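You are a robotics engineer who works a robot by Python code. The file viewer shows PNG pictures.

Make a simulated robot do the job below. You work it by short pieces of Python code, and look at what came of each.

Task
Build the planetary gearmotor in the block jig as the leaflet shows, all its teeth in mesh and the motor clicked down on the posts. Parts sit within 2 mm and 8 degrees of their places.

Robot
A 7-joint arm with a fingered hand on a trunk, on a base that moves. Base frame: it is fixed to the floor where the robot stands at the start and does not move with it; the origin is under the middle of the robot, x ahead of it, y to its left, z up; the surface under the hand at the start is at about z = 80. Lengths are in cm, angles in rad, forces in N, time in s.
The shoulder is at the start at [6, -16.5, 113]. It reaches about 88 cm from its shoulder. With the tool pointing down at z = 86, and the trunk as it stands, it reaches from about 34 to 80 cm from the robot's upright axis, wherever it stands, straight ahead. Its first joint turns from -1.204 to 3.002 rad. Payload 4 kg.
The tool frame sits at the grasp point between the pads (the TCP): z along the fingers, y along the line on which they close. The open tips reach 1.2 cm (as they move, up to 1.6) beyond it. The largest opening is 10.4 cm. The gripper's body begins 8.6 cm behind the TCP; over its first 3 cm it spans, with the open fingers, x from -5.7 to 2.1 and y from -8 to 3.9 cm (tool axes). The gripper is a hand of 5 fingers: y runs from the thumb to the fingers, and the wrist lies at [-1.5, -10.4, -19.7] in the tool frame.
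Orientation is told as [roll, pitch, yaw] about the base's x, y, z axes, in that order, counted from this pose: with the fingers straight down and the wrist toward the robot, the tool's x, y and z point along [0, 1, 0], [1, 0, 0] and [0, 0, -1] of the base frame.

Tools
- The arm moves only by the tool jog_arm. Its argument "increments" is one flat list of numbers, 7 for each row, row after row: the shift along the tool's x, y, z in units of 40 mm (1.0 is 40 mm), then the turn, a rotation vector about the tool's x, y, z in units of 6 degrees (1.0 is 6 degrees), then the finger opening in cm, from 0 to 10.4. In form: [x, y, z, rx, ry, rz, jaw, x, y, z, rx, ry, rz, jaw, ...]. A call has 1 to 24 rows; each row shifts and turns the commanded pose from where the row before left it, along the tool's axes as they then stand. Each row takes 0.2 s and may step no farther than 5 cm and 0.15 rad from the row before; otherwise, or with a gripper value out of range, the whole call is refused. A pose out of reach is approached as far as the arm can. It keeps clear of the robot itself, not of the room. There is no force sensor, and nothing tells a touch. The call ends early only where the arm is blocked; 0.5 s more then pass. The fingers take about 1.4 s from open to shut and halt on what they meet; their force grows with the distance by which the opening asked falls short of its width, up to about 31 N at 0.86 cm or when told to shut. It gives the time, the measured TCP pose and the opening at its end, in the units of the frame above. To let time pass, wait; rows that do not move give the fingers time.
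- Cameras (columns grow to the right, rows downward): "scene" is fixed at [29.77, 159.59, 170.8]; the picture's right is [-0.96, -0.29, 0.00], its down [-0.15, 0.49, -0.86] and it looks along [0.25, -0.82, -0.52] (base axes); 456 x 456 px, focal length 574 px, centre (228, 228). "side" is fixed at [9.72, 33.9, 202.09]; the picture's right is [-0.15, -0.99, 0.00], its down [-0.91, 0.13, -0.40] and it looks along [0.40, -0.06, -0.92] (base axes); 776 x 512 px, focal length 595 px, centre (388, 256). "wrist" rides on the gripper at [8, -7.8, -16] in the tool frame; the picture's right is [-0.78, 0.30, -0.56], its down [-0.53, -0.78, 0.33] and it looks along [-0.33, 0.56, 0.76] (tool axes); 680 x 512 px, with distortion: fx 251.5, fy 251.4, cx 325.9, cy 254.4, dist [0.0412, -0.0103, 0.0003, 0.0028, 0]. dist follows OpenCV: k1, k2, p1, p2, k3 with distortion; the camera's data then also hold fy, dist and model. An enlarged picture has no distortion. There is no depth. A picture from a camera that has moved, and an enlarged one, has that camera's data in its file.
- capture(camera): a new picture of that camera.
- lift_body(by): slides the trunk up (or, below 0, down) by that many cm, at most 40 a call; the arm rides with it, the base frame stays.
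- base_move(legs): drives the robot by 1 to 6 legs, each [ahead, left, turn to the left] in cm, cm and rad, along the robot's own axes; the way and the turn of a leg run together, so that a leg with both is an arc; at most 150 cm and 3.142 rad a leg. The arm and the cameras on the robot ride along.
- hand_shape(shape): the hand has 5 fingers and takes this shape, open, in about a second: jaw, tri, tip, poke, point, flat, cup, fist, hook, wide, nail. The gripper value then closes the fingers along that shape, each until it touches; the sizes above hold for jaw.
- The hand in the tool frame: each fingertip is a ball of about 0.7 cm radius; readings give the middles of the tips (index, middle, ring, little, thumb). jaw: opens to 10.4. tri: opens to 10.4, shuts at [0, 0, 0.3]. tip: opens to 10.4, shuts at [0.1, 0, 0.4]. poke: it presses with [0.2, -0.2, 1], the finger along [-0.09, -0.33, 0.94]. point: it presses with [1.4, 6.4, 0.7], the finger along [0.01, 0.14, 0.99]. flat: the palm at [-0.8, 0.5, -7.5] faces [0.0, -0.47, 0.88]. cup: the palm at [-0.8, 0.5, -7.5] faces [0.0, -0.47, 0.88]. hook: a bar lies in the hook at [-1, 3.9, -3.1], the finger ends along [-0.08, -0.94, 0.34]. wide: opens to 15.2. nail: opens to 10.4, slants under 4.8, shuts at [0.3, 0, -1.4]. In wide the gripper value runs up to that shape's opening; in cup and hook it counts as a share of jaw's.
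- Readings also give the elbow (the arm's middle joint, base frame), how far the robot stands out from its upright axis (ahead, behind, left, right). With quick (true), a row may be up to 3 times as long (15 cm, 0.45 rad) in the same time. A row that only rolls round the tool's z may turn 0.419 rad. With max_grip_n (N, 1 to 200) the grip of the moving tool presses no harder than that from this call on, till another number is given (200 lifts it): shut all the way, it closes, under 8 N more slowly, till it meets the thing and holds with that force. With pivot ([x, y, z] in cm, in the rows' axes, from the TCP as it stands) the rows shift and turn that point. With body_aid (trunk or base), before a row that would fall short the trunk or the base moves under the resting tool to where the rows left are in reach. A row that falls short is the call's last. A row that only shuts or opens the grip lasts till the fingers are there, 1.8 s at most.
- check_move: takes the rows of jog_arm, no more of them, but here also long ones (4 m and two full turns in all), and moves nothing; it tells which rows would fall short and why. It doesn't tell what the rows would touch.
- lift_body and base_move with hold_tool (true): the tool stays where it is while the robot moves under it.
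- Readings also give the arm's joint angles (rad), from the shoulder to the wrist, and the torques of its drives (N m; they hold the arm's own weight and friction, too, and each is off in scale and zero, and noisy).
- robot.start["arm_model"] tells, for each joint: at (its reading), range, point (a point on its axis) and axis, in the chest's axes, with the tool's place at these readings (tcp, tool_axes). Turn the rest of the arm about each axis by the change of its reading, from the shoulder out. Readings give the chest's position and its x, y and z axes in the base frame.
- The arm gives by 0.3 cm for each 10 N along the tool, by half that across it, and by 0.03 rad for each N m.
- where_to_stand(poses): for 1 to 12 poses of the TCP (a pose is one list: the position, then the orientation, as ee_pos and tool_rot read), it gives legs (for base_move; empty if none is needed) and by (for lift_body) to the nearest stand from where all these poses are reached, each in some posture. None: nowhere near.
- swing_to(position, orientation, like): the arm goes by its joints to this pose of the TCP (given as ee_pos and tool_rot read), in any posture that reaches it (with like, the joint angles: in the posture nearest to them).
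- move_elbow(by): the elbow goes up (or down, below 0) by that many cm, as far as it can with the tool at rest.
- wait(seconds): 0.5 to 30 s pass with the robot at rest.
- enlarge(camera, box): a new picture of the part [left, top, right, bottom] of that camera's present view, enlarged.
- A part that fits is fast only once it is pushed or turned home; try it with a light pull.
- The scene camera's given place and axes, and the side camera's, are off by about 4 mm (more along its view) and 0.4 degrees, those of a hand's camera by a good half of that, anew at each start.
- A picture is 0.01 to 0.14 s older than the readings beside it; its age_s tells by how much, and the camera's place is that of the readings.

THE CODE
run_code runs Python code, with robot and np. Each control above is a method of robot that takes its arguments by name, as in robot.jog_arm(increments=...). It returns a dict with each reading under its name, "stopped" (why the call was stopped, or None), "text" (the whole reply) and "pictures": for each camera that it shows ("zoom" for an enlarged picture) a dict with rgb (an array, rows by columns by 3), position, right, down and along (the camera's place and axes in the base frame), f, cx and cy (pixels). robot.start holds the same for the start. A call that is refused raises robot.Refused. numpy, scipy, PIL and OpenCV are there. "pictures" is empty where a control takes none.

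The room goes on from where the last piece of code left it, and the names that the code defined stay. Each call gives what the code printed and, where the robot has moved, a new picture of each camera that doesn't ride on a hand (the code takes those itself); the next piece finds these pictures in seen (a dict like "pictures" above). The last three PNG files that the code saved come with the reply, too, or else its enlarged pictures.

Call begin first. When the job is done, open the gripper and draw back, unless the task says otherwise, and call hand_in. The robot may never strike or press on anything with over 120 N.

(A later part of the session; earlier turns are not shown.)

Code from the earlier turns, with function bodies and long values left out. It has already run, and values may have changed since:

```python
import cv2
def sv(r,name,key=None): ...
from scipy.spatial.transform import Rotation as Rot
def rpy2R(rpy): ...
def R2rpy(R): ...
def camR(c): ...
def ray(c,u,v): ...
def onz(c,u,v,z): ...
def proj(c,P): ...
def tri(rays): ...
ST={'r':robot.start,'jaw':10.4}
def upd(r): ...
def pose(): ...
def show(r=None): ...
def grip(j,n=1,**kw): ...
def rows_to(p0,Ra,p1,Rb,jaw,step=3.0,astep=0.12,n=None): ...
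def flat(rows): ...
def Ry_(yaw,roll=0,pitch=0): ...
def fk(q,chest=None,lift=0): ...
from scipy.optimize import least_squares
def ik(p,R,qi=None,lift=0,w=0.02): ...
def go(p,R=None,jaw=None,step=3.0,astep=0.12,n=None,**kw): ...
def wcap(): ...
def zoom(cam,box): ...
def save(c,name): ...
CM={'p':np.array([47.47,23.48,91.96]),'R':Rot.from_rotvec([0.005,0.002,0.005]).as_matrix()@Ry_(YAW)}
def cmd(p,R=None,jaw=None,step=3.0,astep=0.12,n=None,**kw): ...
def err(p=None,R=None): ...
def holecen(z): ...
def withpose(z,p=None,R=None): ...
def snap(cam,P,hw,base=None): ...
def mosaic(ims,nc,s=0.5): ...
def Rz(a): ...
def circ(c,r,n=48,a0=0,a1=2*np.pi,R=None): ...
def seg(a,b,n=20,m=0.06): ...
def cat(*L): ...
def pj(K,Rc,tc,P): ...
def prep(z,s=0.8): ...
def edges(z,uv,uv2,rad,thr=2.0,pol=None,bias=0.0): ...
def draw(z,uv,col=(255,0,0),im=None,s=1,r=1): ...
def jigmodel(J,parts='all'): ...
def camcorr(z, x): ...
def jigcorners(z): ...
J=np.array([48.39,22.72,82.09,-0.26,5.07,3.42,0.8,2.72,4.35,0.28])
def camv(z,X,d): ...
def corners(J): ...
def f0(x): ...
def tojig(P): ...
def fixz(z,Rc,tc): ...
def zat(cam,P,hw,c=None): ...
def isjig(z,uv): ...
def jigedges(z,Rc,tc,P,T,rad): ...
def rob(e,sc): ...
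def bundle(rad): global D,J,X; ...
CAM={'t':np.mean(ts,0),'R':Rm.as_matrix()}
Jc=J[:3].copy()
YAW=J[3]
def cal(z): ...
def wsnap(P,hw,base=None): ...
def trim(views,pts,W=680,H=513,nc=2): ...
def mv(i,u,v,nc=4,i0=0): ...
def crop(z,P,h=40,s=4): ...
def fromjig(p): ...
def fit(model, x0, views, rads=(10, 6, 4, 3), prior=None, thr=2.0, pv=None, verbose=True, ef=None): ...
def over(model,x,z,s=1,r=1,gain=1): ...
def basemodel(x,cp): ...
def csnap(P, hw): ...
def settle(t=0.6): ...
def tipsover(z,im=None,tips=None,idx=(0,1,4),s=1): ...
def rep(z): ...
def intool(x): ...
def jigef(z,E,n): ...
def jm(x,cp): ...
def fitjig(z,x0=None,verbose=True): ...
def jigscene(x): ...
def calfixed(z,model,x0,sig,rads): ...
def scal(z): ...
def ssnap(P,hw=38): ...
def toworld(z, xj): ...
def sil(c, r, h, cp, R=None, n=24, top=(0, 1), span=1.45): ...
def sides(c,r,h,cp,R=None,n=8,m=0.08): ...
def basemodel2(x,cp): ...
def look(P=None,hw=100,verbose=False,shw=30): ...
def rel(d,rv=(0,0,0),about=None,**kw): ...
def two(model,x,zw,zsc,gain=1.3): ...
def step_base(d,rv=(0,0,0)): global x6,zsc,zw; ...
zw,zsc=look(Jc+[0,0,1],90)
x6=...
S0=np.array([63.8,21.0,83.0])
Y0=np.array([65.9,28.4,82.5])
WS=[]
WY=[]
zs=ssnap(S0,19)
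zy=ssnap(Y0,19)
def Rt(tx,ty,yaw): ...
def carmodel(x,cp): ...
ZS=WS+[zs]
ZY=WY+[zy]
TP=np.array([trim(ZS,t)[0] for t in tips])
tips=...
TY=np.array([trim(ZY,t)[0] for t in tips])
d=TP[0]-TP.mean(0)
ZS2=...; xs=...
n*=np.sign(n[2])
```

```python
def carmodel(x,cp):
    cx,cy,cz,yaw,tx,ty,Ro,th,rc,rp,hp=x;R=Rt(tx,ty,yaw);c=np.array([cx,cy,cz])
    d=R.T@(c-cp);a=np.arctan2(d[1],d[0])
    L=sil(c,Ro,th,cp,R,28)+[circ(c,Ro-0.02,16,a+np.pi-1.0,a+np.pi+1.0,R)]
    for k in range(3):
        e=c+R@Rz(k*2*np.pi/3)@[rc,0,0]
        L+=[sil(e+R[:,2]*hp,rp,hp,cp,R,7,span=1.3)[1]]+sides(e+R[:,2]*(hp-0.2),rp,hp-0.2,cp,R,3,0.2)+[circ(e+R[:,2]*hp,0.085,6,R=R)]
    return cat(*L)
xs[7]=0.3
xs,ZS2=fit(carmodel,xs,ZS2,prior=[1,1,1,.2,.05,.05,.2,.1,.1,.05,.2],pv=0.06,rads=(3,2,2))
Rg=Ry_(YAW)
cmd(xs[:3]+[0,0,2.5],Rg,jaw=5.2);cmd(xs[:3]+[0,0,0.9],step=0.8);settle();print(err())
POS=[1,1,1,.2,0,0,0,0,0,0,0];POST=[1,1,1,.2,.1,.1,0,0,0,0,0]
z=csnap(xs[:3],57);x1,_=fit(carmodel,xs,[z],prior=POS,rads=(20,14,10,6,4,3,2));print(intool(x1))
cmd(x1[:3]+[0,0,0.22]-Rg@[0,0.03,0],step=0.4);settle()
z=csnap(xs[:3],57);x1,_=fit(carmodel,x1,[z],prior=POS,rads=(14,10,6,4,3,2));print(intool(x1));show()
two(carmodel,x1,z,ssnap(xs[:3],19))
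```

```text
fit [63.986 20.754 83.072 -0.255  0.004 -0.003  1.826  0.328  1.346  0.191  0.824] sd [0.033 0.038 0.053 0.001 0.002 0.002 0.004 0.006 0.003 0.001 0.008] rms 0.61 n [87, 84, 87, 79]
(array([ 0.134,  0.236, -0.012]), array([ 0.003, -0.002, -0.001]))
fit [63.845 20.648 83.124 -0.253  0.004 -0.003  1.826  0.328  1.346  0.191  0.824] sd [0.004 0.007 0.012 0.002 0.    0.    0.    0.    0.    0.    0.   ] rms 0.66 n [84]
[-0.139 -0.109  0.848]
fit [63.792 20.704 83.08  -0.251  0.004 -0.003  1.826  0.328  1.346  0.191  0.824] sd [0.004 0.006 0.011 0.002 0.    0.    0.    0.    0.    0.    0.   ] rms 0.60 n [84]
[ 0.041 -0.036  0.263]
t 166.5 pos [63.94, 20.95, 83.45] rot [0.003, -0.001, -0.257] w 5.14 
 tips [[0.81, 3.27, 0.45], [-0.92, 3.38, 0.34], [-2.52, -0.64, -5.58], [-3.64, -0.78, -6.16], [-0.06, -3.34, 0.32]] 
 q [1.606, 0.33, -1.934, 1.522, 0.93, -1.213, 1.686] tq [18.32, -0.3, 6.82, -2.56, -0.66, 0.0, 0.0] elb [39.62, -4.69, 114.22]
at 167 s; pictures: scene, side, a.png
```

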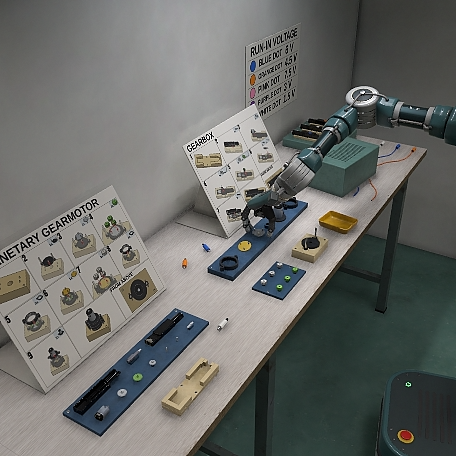

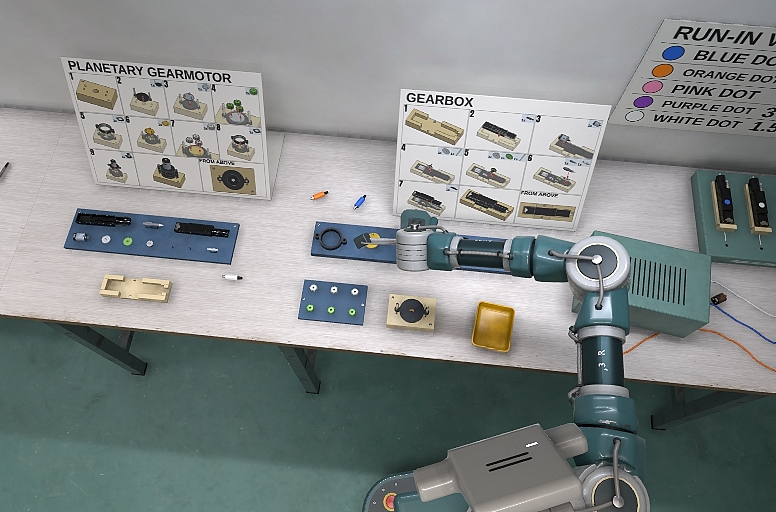

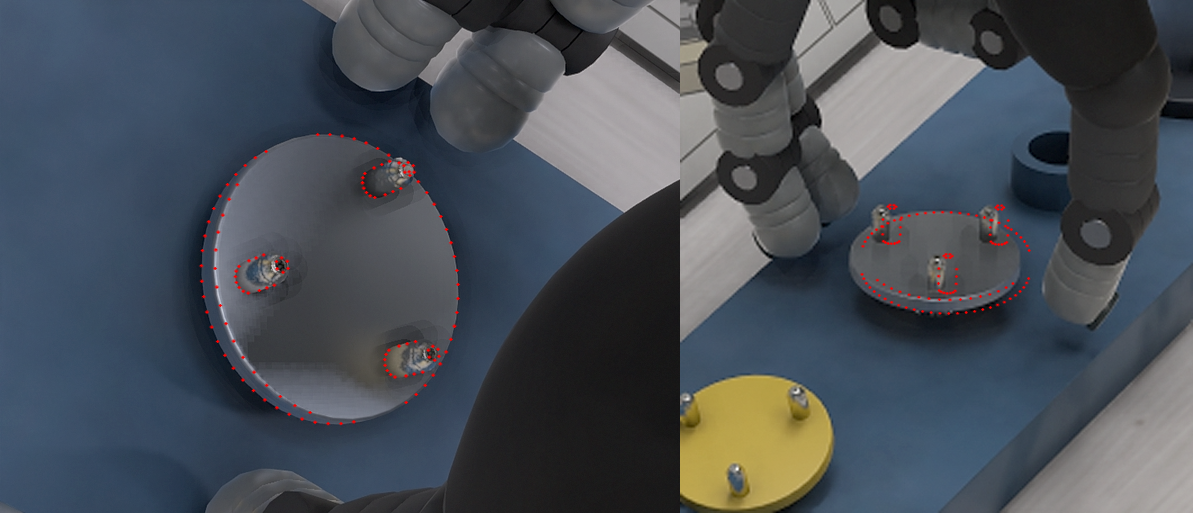

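```python
rel([0,0,-0.12]);settle();grip(4.2);grip(0,max_grip_n=6);settle();show()
z=csnap(xs[:3],57);x1,_=fit(carmodel,x1,[z],prior=POST,rads=(14,10,6,4,3,2));print(intool(x1))
rel([0,0,3.0],step=0.4);settle();show()
z=csnap(CM['p'],57);x2,_=fit(carmodel,x1+np.r_[0,0,3,np.zeros(8)],[z],prior=POST,rads=(14,10,6,4,3,2));print(intool(x2))
two(carmodel,x2,z,ssnap(xs[:3]+[0,0,1.5],19))
```

```text
t 170.7 pos [63.84, 20.64, 83.27] rot [0.003, 0.0, -0.258] w 3.1 
 tips [[0.92, 2.23, 0.36], [-0.84, 2.1, 0.37], [-2.56, -0.61, -6.27], [-3.58, -0.7, -6.9], [0.03, -2.35, 0.4]] 
 q [1.604, 0.33, -1.934, 1.522, 0.927, -1.211, 1.688] tq [18.22, 0.15, 6.69, -2.26, -0.66, -0.02, -0.03] elb [39.81, -4.8, 114.02]
fit [63.772 20.769 83.064 -0.245 -0.031 -0.04   1.826  0.328  1.346  0.191  0.824] sd [0.007 0.01  0.019 0.002 0.003 0.004 0.    0.    0.    0.    0.   ] rms 0.69 n [71]
[ 0.099 -0.071  0.16 ]
t 173.6 pos [64.07, 20.8, 86.06] rot [0.003, 0.0, -0.258] w 0.0 
 tips [[0.9, 0.33, 0.47], [-0.84, 0.31, 0.39], [-2.53, -0.73, -5.68], [-3.56, -0.91, -6.3], [0.06, -0.52, 0.32]] 
 q [1.644, 0.346, -1.899, 1.543, 0.969, -1.248, 1.649] tq [18.23, -0.14, 6.69, -2.6, -0.71, -0.01, -0.01] elb [39.33, -5.45, 115.45]
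fit [63.737 20.905 86.344 -0.288 -0.033 -0.101  1.826  0.328  1.346  0.191  0.824] sd [0.032 0.051 0.083 0.008 0.009 0.008 0.    0.    0.    0.    0.   ] rms 0.77 n [16]
[ 0.221 -0.14  -0.12 ]
at 174 s; pictures: scene, side, a.png
```

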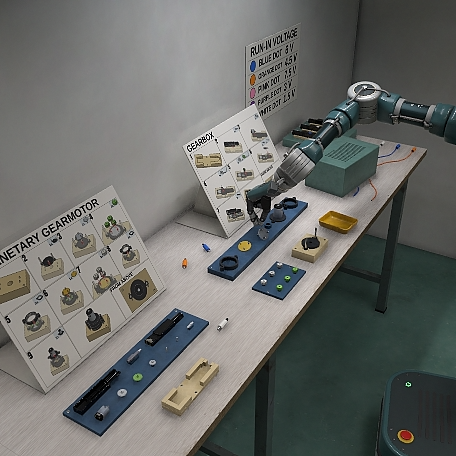

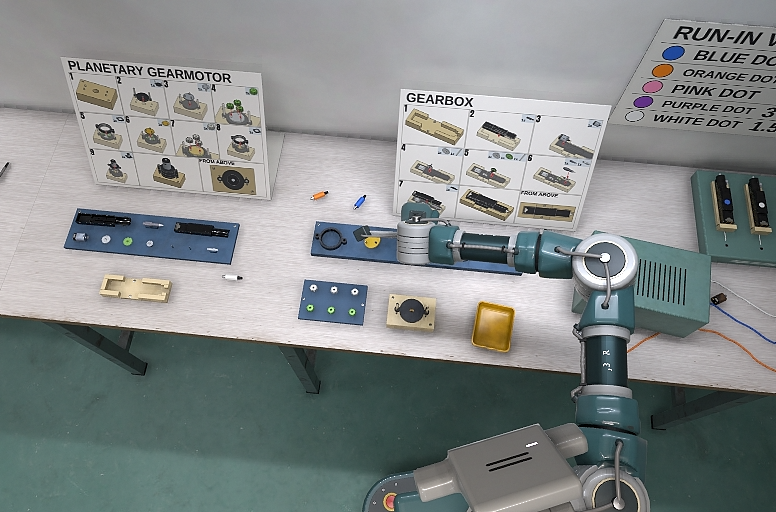

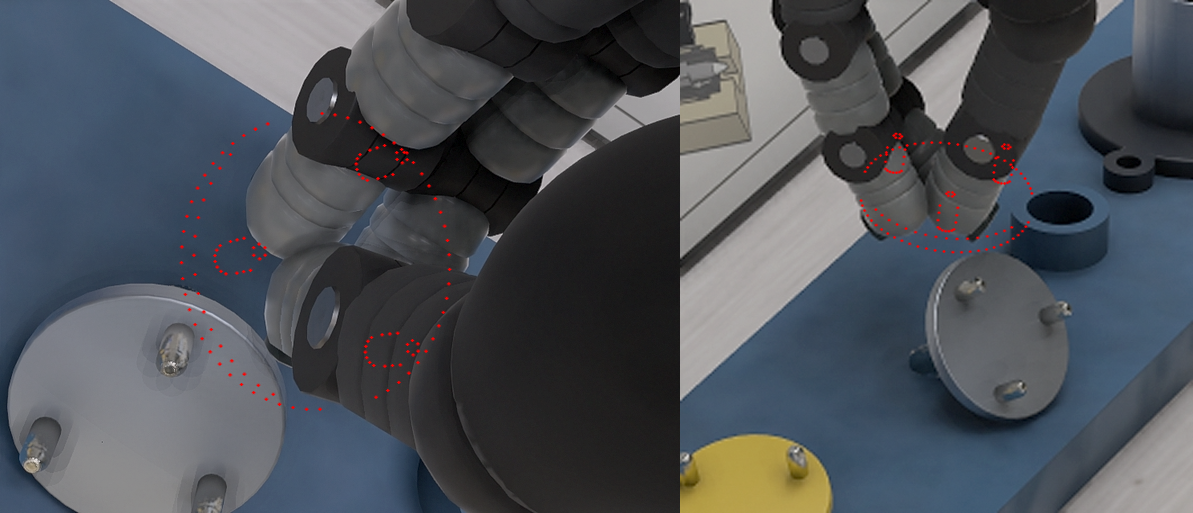

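```python
rel([0,0,2]);grip(7)
S1=np.array([63.0,20.8,83.0]);WS=[]
for p,y in [([62,21,90],YAW),([66,14,92],0.2),([61,27,90],-0.5)]:
    cmd(p,Ry_(y),jaw=7);settle();w=cal(wcap());WS.append(wsnap(S1,57,w))
zs=ssnap(S1,19)
save(mosaic(WS+[zs],2,1),'a.png')
cmd([55,30,92],Ry_(0.2));settle()
zd=zat('side',S1,45);save(zd,'b.png')
```

```text
at 183 s; pictures: scene, side, a.png, b.png
```

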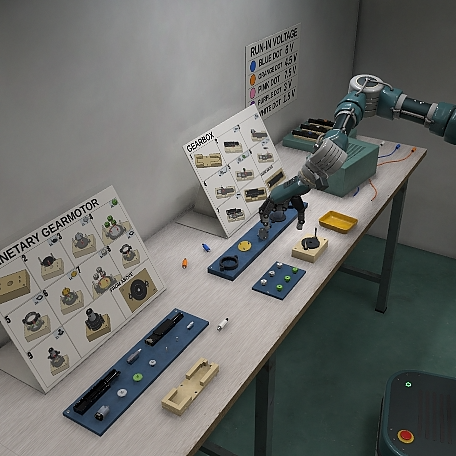

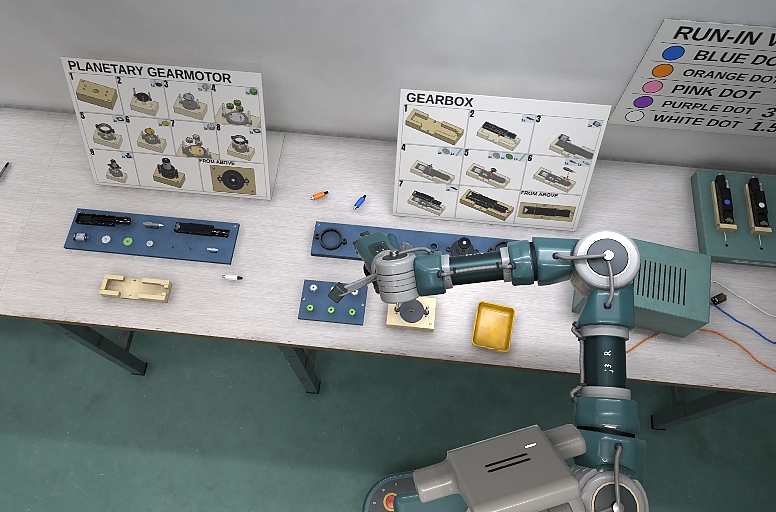

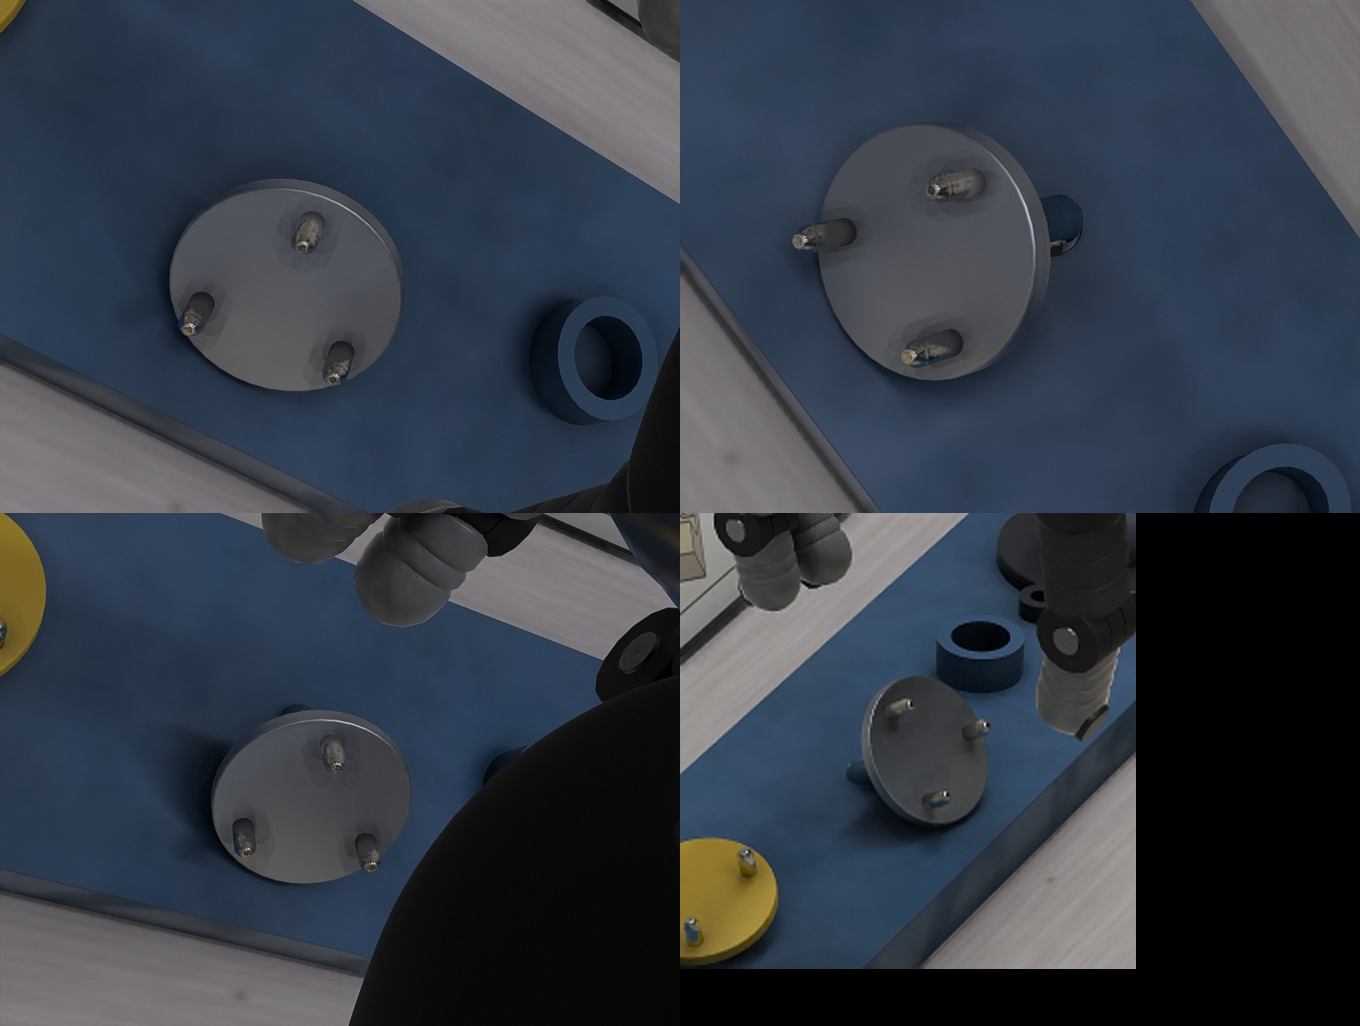

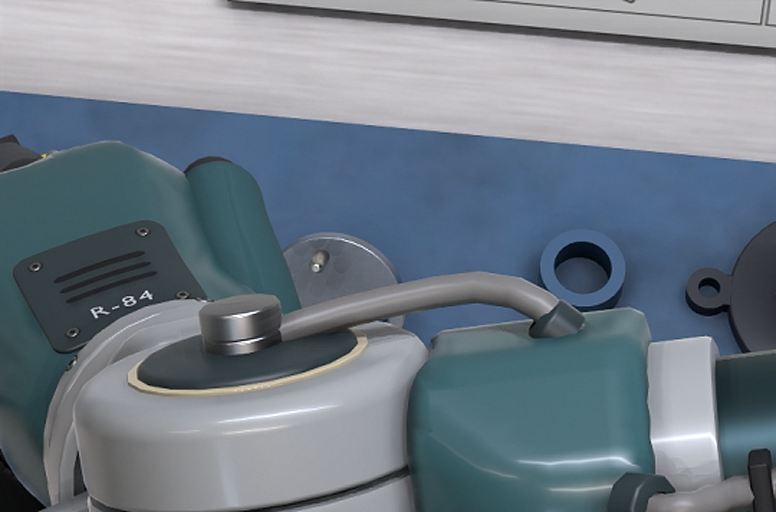

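```python
ZS=WS+[zs]
tips=[[(303,246),(933,189),(337,767),(911,705)],[(188,328),(799,241),(247,851),(947,797)],[(334,378),(908,356),(371,866),(988,727)]]
def pose_from_tips(ZS,tips,hp=0.82):
    TP=np.array([trim(ZS,t)[0] for t in tips]);n=np.cross(TP[1]-TP[0],TP[2]-TP[0]);n/=np.linalg.norm(n);n*=np.sign(n[2])
    ax=np.cross([0,0,1],n);rv=ax/np.linalg.norm(ax)*np.arccos(n[2]);d=Rot.from_rotvec(rv).as_matrix().T@(TP[0]-TP.mean(0))
    return np.r_[TP.mean(0)-n*hp,np.arctan2(d[1],d[0]),rv[:2]]
x0=np.r_[pose_from_tips(ZS,tips),xs[6:]];print(x0)
xt,ZS2=fit(carmodel,x0,ZS,prior=POST,pv=0.06,rads=(10,6,4,3,2))
R_=Rt(xt[4],xt[5],xt[3]);n=R_[:,2];print(n,np.degrees(np.arccos(n[2])),np.arctan2(n[1],n[0]))
ims=[]
for z in ZS2:
    im=over(carmodel,xt,z,gain=1.5)
    for L,col in [(2.0,(0,255,0)),(2.5,(255,255,0))]: im=draw(z,proj(z,circ(xt[:3]-n*L,0.38,20,R=R_)[0]),col,im)
    im=draw(z,proj(z,circ([xs[0],xs[1],81.75],0.45,20)[0]),(255,0,255),im);ims.append(im)
save(mosaic(ims,2,1),'a.png')
print('low rim',xt[2]-0.3*n[2]-1.82*np.sqrt(1-n[2]**2))
```

```text
[62.284 21.724 83.381 -0.054 -0.417 -0.83   1.826  0.328  1.346  0.191  0.824]
fit [62.228 21.766 83.413 -0.047 -0.411 -0.828  1.826  0.328  1.346  0.191  0.824] sd [0.03  0.034 0.034 0.001 0.002 0.001 0.    0.    0.    0.    0.   ] rms 0.61 n [89, 82, 93, 79]
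[-0.715  0.355  0.602] 52.958876017330745 2.680348677589614
low rim 81.77944753726534
at 183 s; pictures: a.png
```

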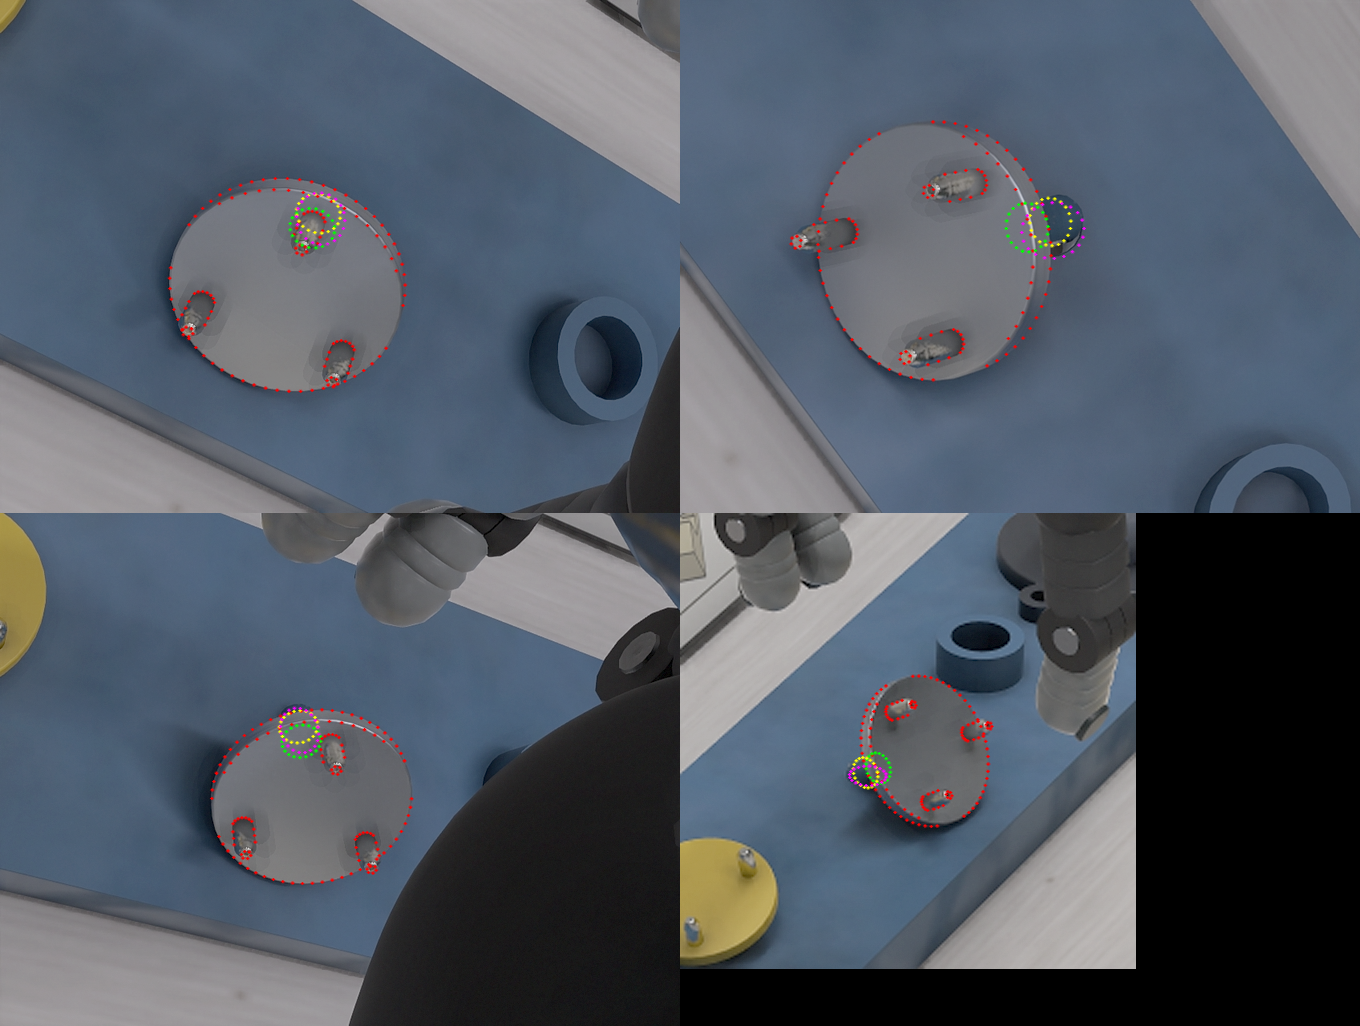

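```python
upd(robot.hand_shape(shape='tip'));ST['jaw']=9
cmd(Jc+[0,0,10],Ry_(YAW),jaw=3.3);cmd(Jc+[0,-1,6.5]);settle()
FT=[];ims=[]
for y,d in [(YAW,[0,-1,6.5]),(1.11,[1,0,6.5])]:
    cmd(Jc+d,Ry_(y));settle()
    zw,_=look(Jc+[0,0,1],100)
    zt=toworld(csnap(CM['p'],50),ST['xj']);zsc=ssnap(CM['p']+[0,0,0.5],19)
    FT.append((zt,zsc,np.array(ST['r']['fingertips'])));show();print(zt['tp'])
    for z in (zt,zsc):
        z2=dict(z);z2['cp']=zt['tp'];z2['cR']=zt['tR'];ims.append(tipsover(z2,idx=(0,4),s=1 if z is zt else 513/456))
save(mosaic(ims,2,1),'a.png')
```

```text
t 188.2 pos [48.64, 21.57, 89.32] rot [0.0, 0.002, -0.255] w 3.32 
 tips [[-0.03, 2.38, 0.43], [-0.89, -0.4, -4.78], [-2.51, -0.69, -5.57], [-3.63, -0.81, -6.22], [0.06, -2.32, 0.29]] 
 q [1.719, 0.426, -1.852, 2.1, 0.974, -1.564, 1.993] tq [14.96, -0.17, 6.46, -2.16, -0.7, -0.28, 0.01] elb [38.64, -7.92, 117.2]
[48.746 21.653 89.333]
t 191.6 pos [49.68, 22.65, 89.23] rot [-0.006, -0.003, 1.111] w 3.32 
 tips [[-0.03, 2.38, 0.43], [-0.89, -0.4, -4.78], [-2.51, -0.69, -5.57], [-3.63, -0.81, -6.22], [0.06, -2.32, 0.29]] 
 q [1.787, 0.675, -1.967, 1.958, 1.492, -0.63, 0.213] tq [14.67, -0.33, 7.01, -2.06, -0.22, 0.8, 0.03] elb [34.33, -15.43, 118.3]
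[49.651 22.569 89.292]
at 192 s; pictures: scene, side, a.png
```

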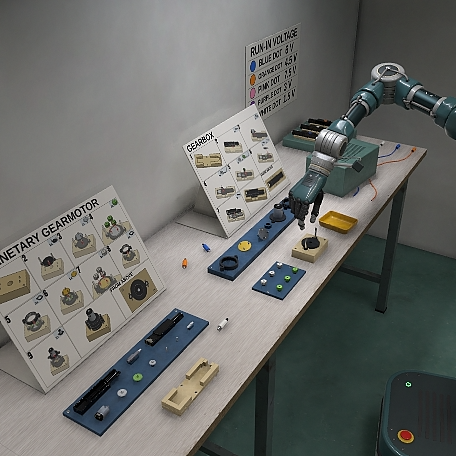

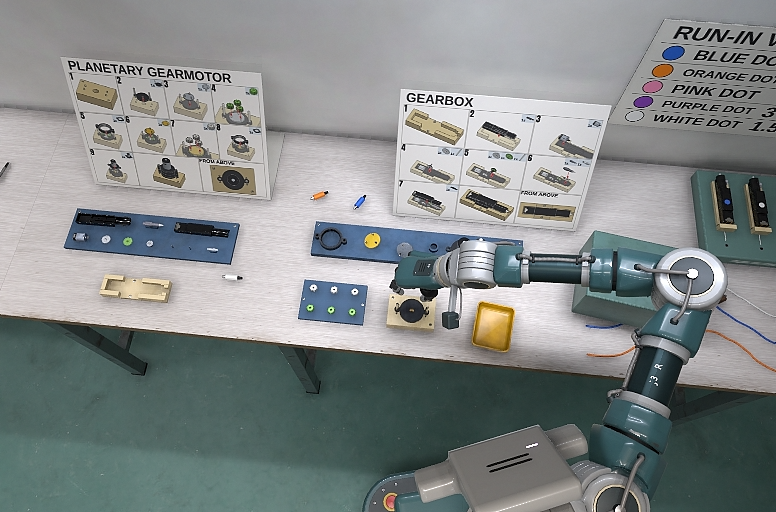

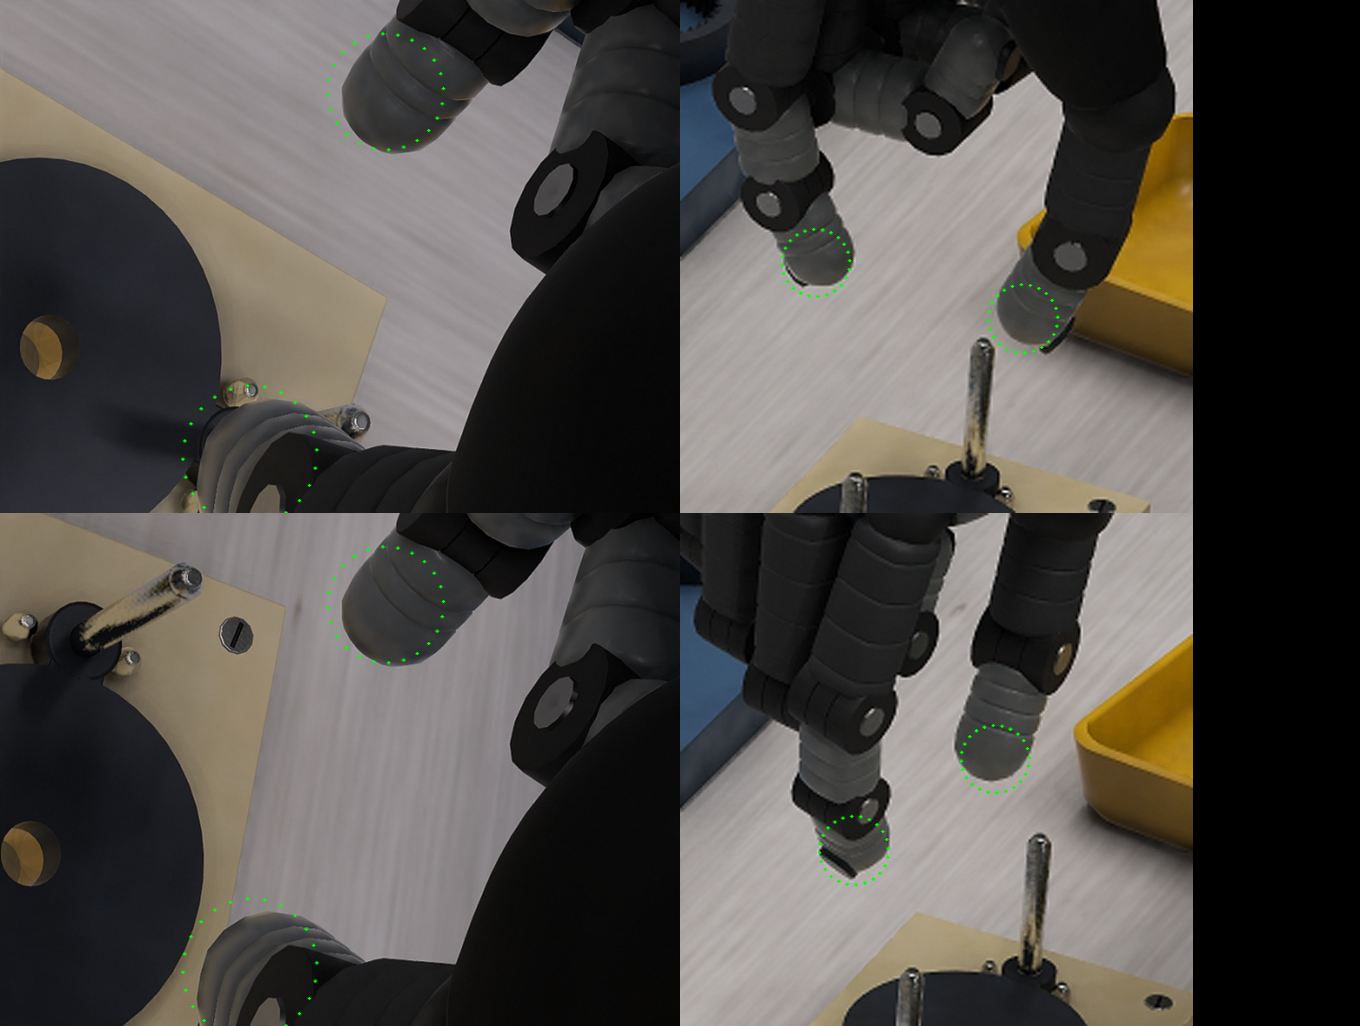

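```python
def fitball(views,c0,r0,dirn,span=1.15):
    # views: list of (picture, tool position, tool rotation); dirn: the finger's direction in the tool frame
    x=np.r_[c0,r0]
    def pts(x,z,tp,tR):
        P=tp+tR@x[:3];d=P-z['position'];d/=np.linalg.norm(d);a=tR@dirn;a=a-d*(a@d);a/=np.linalg.norm(a)
        return circ(P,x[3],20,-span,span,np.c_[a,np.cross(d,a),d])
    for rad in (16,10,6,4,3):
        obs=[]
        for z,tp,tR in views:
            P,T=pts(x,z,tp,tR);obs.append(edges(z,proj(z,P),proj(z,P+.01*T),rad if z['f']<3000 else rad/2+1,bias=0.5))
        s=least_squares(lambda y:np.concatenate([rob(((proj(z,pts(y,z,tp,tR)[0])-E)*n).sum(1)[ok]/0.6,rad/3) for (z,tp,tR),(E,n,ok) in zip(views,obs)]),x);x=s.x
    return x,[proj(z,pts(x,z,tp,tR)[0]) for z,tp,tR in views]
vs=[(z,zt['tp'],zt['tR']) for zt,zsc,_ in FT for z in (zt,zsc)]
xi,ui=fitball(vs,[0,2.35,0.15],0.65,np.array([0.,-0.45,0.89]),1.35);xth,ut=fitball(vs,[0,-2.32,0.05],0.7,np.array([0,0.5,0.86]),1.35)
print(xi,xth)
save(mosaic([draw(z,np.vstack([a,b]),s=1 if z['f']<3000 else 513/456) for (z,_,_),a,b in zip(vs,ui,ut)],2,1),'a.png')
```

```text
[-0.096  2.279  0.199  0.674] [-0.152 -2.483  0.058  0.776]
at 192 s; pictures: a.png
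```

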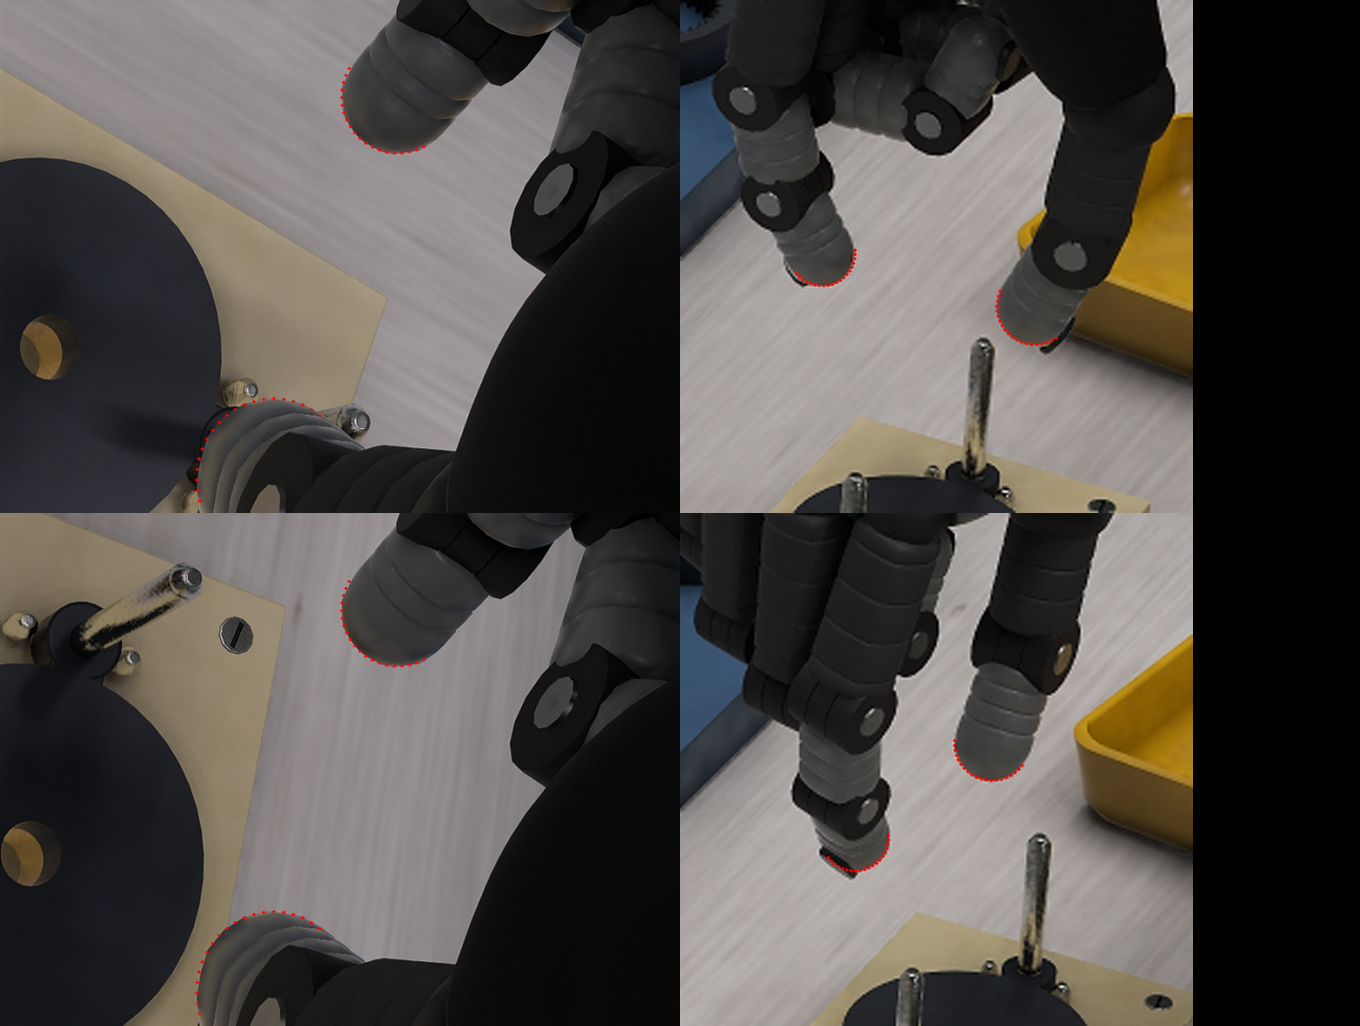

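```python
TOFF=np.array([-0.15,-0.10,-0.20])
def grasp_pose(x,psi_ref,off,tilt=0.02):
    # tool pose that puts the part's top centre at 'off' in the tool frame, tool z against the part's axis, tool y as near psi_ref as can be
    n=Rt(x[4],x[5],x[3])[:,2];zt=-n;yt=psi_ref-zt*(psi_ref@zt);yt/=np.linalg.norm(yt);R=np.c_[np.cross(yt,zt),yt,zt]
    R=R@Rot.from_rotvec([-tilt,0,0]).as_matrix()
    return x[:3]-R@np.array(off),R
n=Rt(xt[4],xt[5],xt[3])[:,2];yh=np.cross(n,[0,0,1.]);yh/=np.linalg.norm(yh);print(yh)
up=np.cross(n,yh);up*=np.sign(up[2]);psi=np.radians(5);yref=yh*np.cos(psi)+up*np.sin(psi)
OFFC=np.array([-0.13,0.0,-0.04])
pg,Rg=grasp_pose(xt,yref,OFFC);print(pg,R2rpy(Rg),(Rg.T@n))
for nm,v in dict(cam=CAM['t'],idx=[.75,3.3,.2],mid=[-1.05,3.3,.2],thumb=[-.15,-3.5,.06],idxshut=[.75,2.1,.2],thbase=[2.4,-6,-11],palm=[2.4,2,-10],flange=[3,-8,-15],wrist=[-1.5,-10.4,-19.7]).items(): print(nm,pg+Rg@np.array(v))
print(ik(pg,Rg),ik(pg+[0,0,8],Rg))
cmd(Jc+[3,0,14],step=2);upd(robot.hand_shape(shape='tri'));ST['jaw']=5.4
cmd(pg+[0,0,13],Rg,step=2);cmd(pg+[0,0,6],step=2);settle();show();print(err())
save(cv2.resize(ssnap([53,23,88],70)['rgb'],None,fx=2,fy=2,interpolation=cv2.INTER_CUBIC),'b.png')
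z=csnap(xt[:3],57);x1,_=fit(carmodel,xt,[z],prior=POST,rads=(20,14,10,6,4,3,2));print(intool(x1))
save(over(carmodel,x1,z),'a.png')
```

```text
[ 0.445  0.895 -0.   ]
[62.193 21.797 83.285] [-0.924 -0.082  1.073] [ 0.    0.02 -1.  ]
cam [43.047 23.289 86.239]
idx [63.534 24.878 82.838]
mid [64.432 24.257 84.27 ]
thumb [60.645 18.66  83.083]
idxshut [62.963 23.827 82.74 ]
thbase [50.171 21.087 87.497]
palm [54.703 27.755 87.549]
flange [46.022 20.894 89.26 ]
wrist [43.718 18.827 95.467]
(array([ 1.126,  0.538, -1.58 ,  1.834,  0.013, -1.037,  0.369]), np.float64(7.441410018023043e-05)) (array([ 1.333,  0.562, -1.599,  1.937,  0.219, -1.116,  0.344]), np.float64(7.585505462148677e-05))
t 197.8 pos [62.25, 21.83, 89.38] rot [-0.92, -0.08, 1.076] w 5.38 
 tips [[0.89, 3.43, 0.4], [-0.91, 3.47, 0.38], [-2.52, -0.63, -5.49], [-3.64, -0.77, -6.12], [0.09, -3.54, 0.33]] 
 q [1.689, 0.457, -2.077, 1.923, 0.213, -1.033, 0.784] tq [16.69, 0.35, 7.01, -2.13, -0.83, -0.22, 0.05] elb [38.3, -9.01, 116.05]
(array([0.057, 0.033, 0.095]), array([0.   , 0.004, 0.003]))
fit [62.14  21.77  83.43  -0.053 -0.411 -0.845  1.826  0.328  1.346  0.191  0.824] sd [0.019 0.002 0.009 0.003 0.005 0.005 0.    0.    0.    0.    0.   ] rms 0.80 n [77]
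[ 4.673 -0.526  3.489]
at 198 s; pictures: scene, side, b.png, a.png
```

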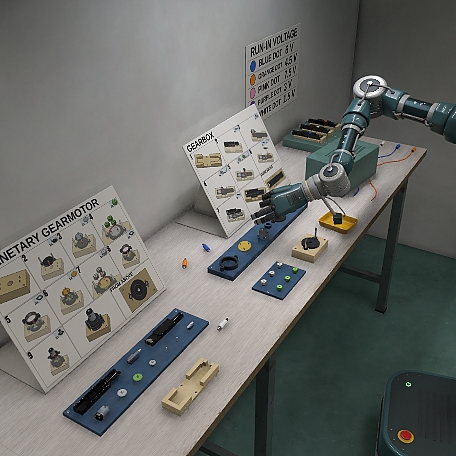

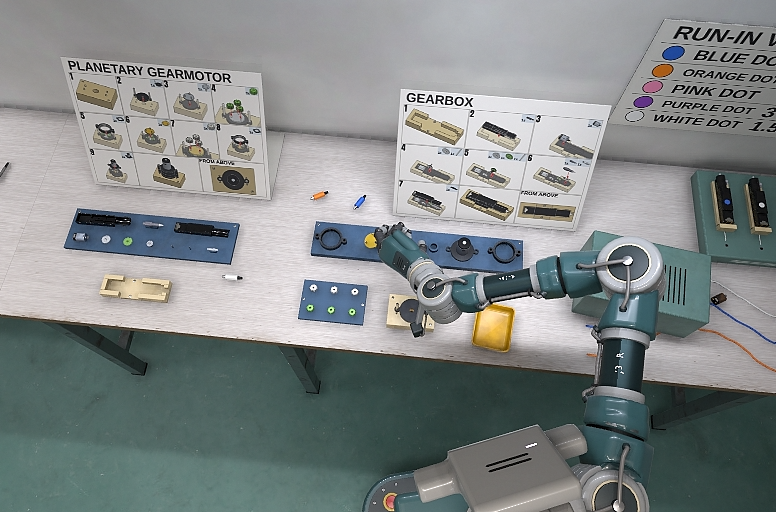

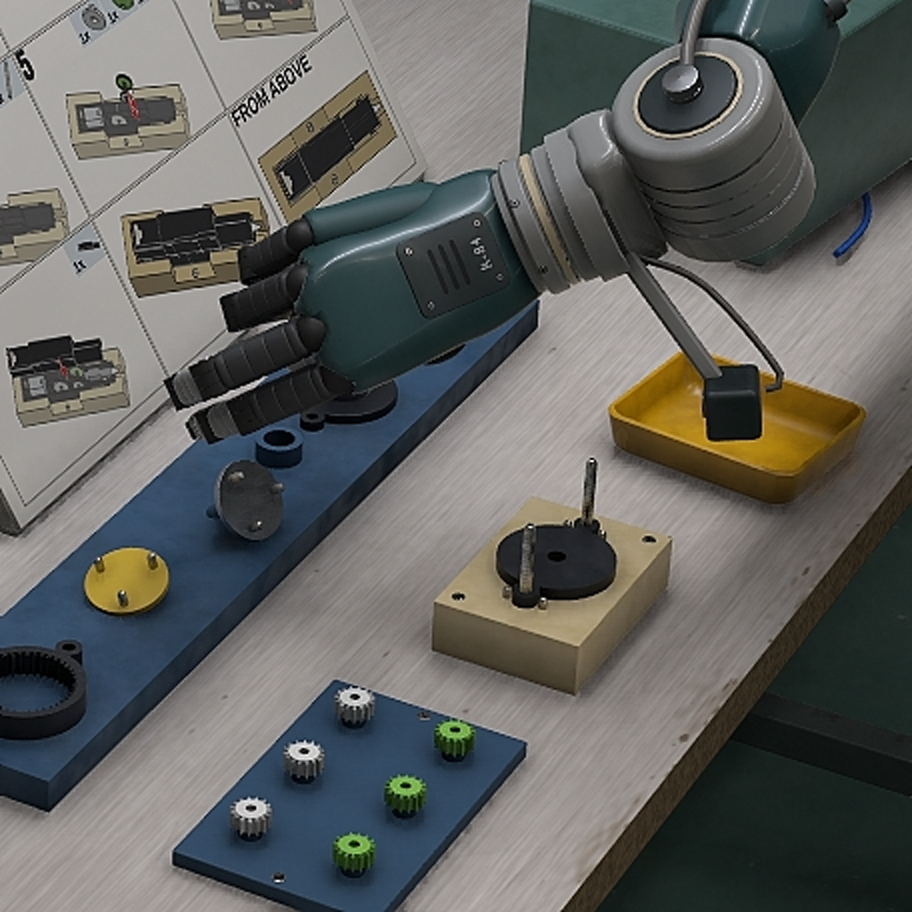

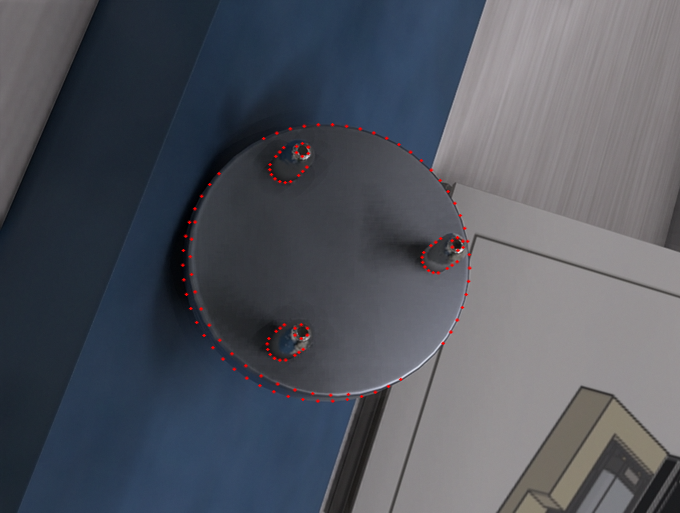

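```python
def ballpts(z,tp,tR,tips=None,idx=(0,1,4)):
    tips=np.array(ST['r']['fingertips'] if tips is None else tips);U=[]
    for i in idx:
        P=tp+tR@(tips[i]+TOFF); d=P-z['position'];d/=np.linalg.norm(d);a=np.cross(d,[0,0,1.]);a/=np.linalg.norm(a);b=np.cross(d,a)
        U.append(proj(z,circ(P,0.776 if i==4 else 0.674,24,R=np.c_[a,b,d])[0]))
    return np.vstack(U)
cmd(pg+[0,0,2],step=1);settle();show()
z=csnap(xt[:3],57);x1,_=fit(carmodel,np.r_[x1[:3],xt[3:]],[z],prior=POS,rads=(20,14,10,6,4,3,2));print(intool(x1))
save(cv2.resize(ssnap([53,23,86],65)['rgb'],None,fx=2,fy=2,interpolation=cv2.INTER_CUBIC),'b.png')
save(over(carmodel,x1,z),'a.png');save(wcap(),'c.png')
```

```text
t 199.7 pos [62.21, 21.94, 85.33] rot [-0.92, -0.08, 1.076] w 5.38 
 tips [[0.89, 3.43, 0.4], [-0.91, 3.47, 0.38], [-2.52, -0.63, -5.49], [-3.64, -0.77, -6.12], [0.09, -3.54, 0.33]] 
 q [1.593, 0.436, -2.096, 1.871, 0.106, -1.033, 0.827] tq [16.41, -0.33, 6.78, -1.64, -0.79, -0.25, 0.04] elb [38.5, -8.46, 113.23]
fit [62.179 21.696 83.342 -0.05  -0.411 -0.828  1.826  0.328  1.346  0.191  0.824] sd [0.014 0.002 0.004 0.002 0.    0.    0.    0.    0.    0.    0.   ] rms 0.67 n [80]
[ 1.517 -0.253  1.192]
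at 200 s; pictures: scene, side, b.png, a.png, c.png
```

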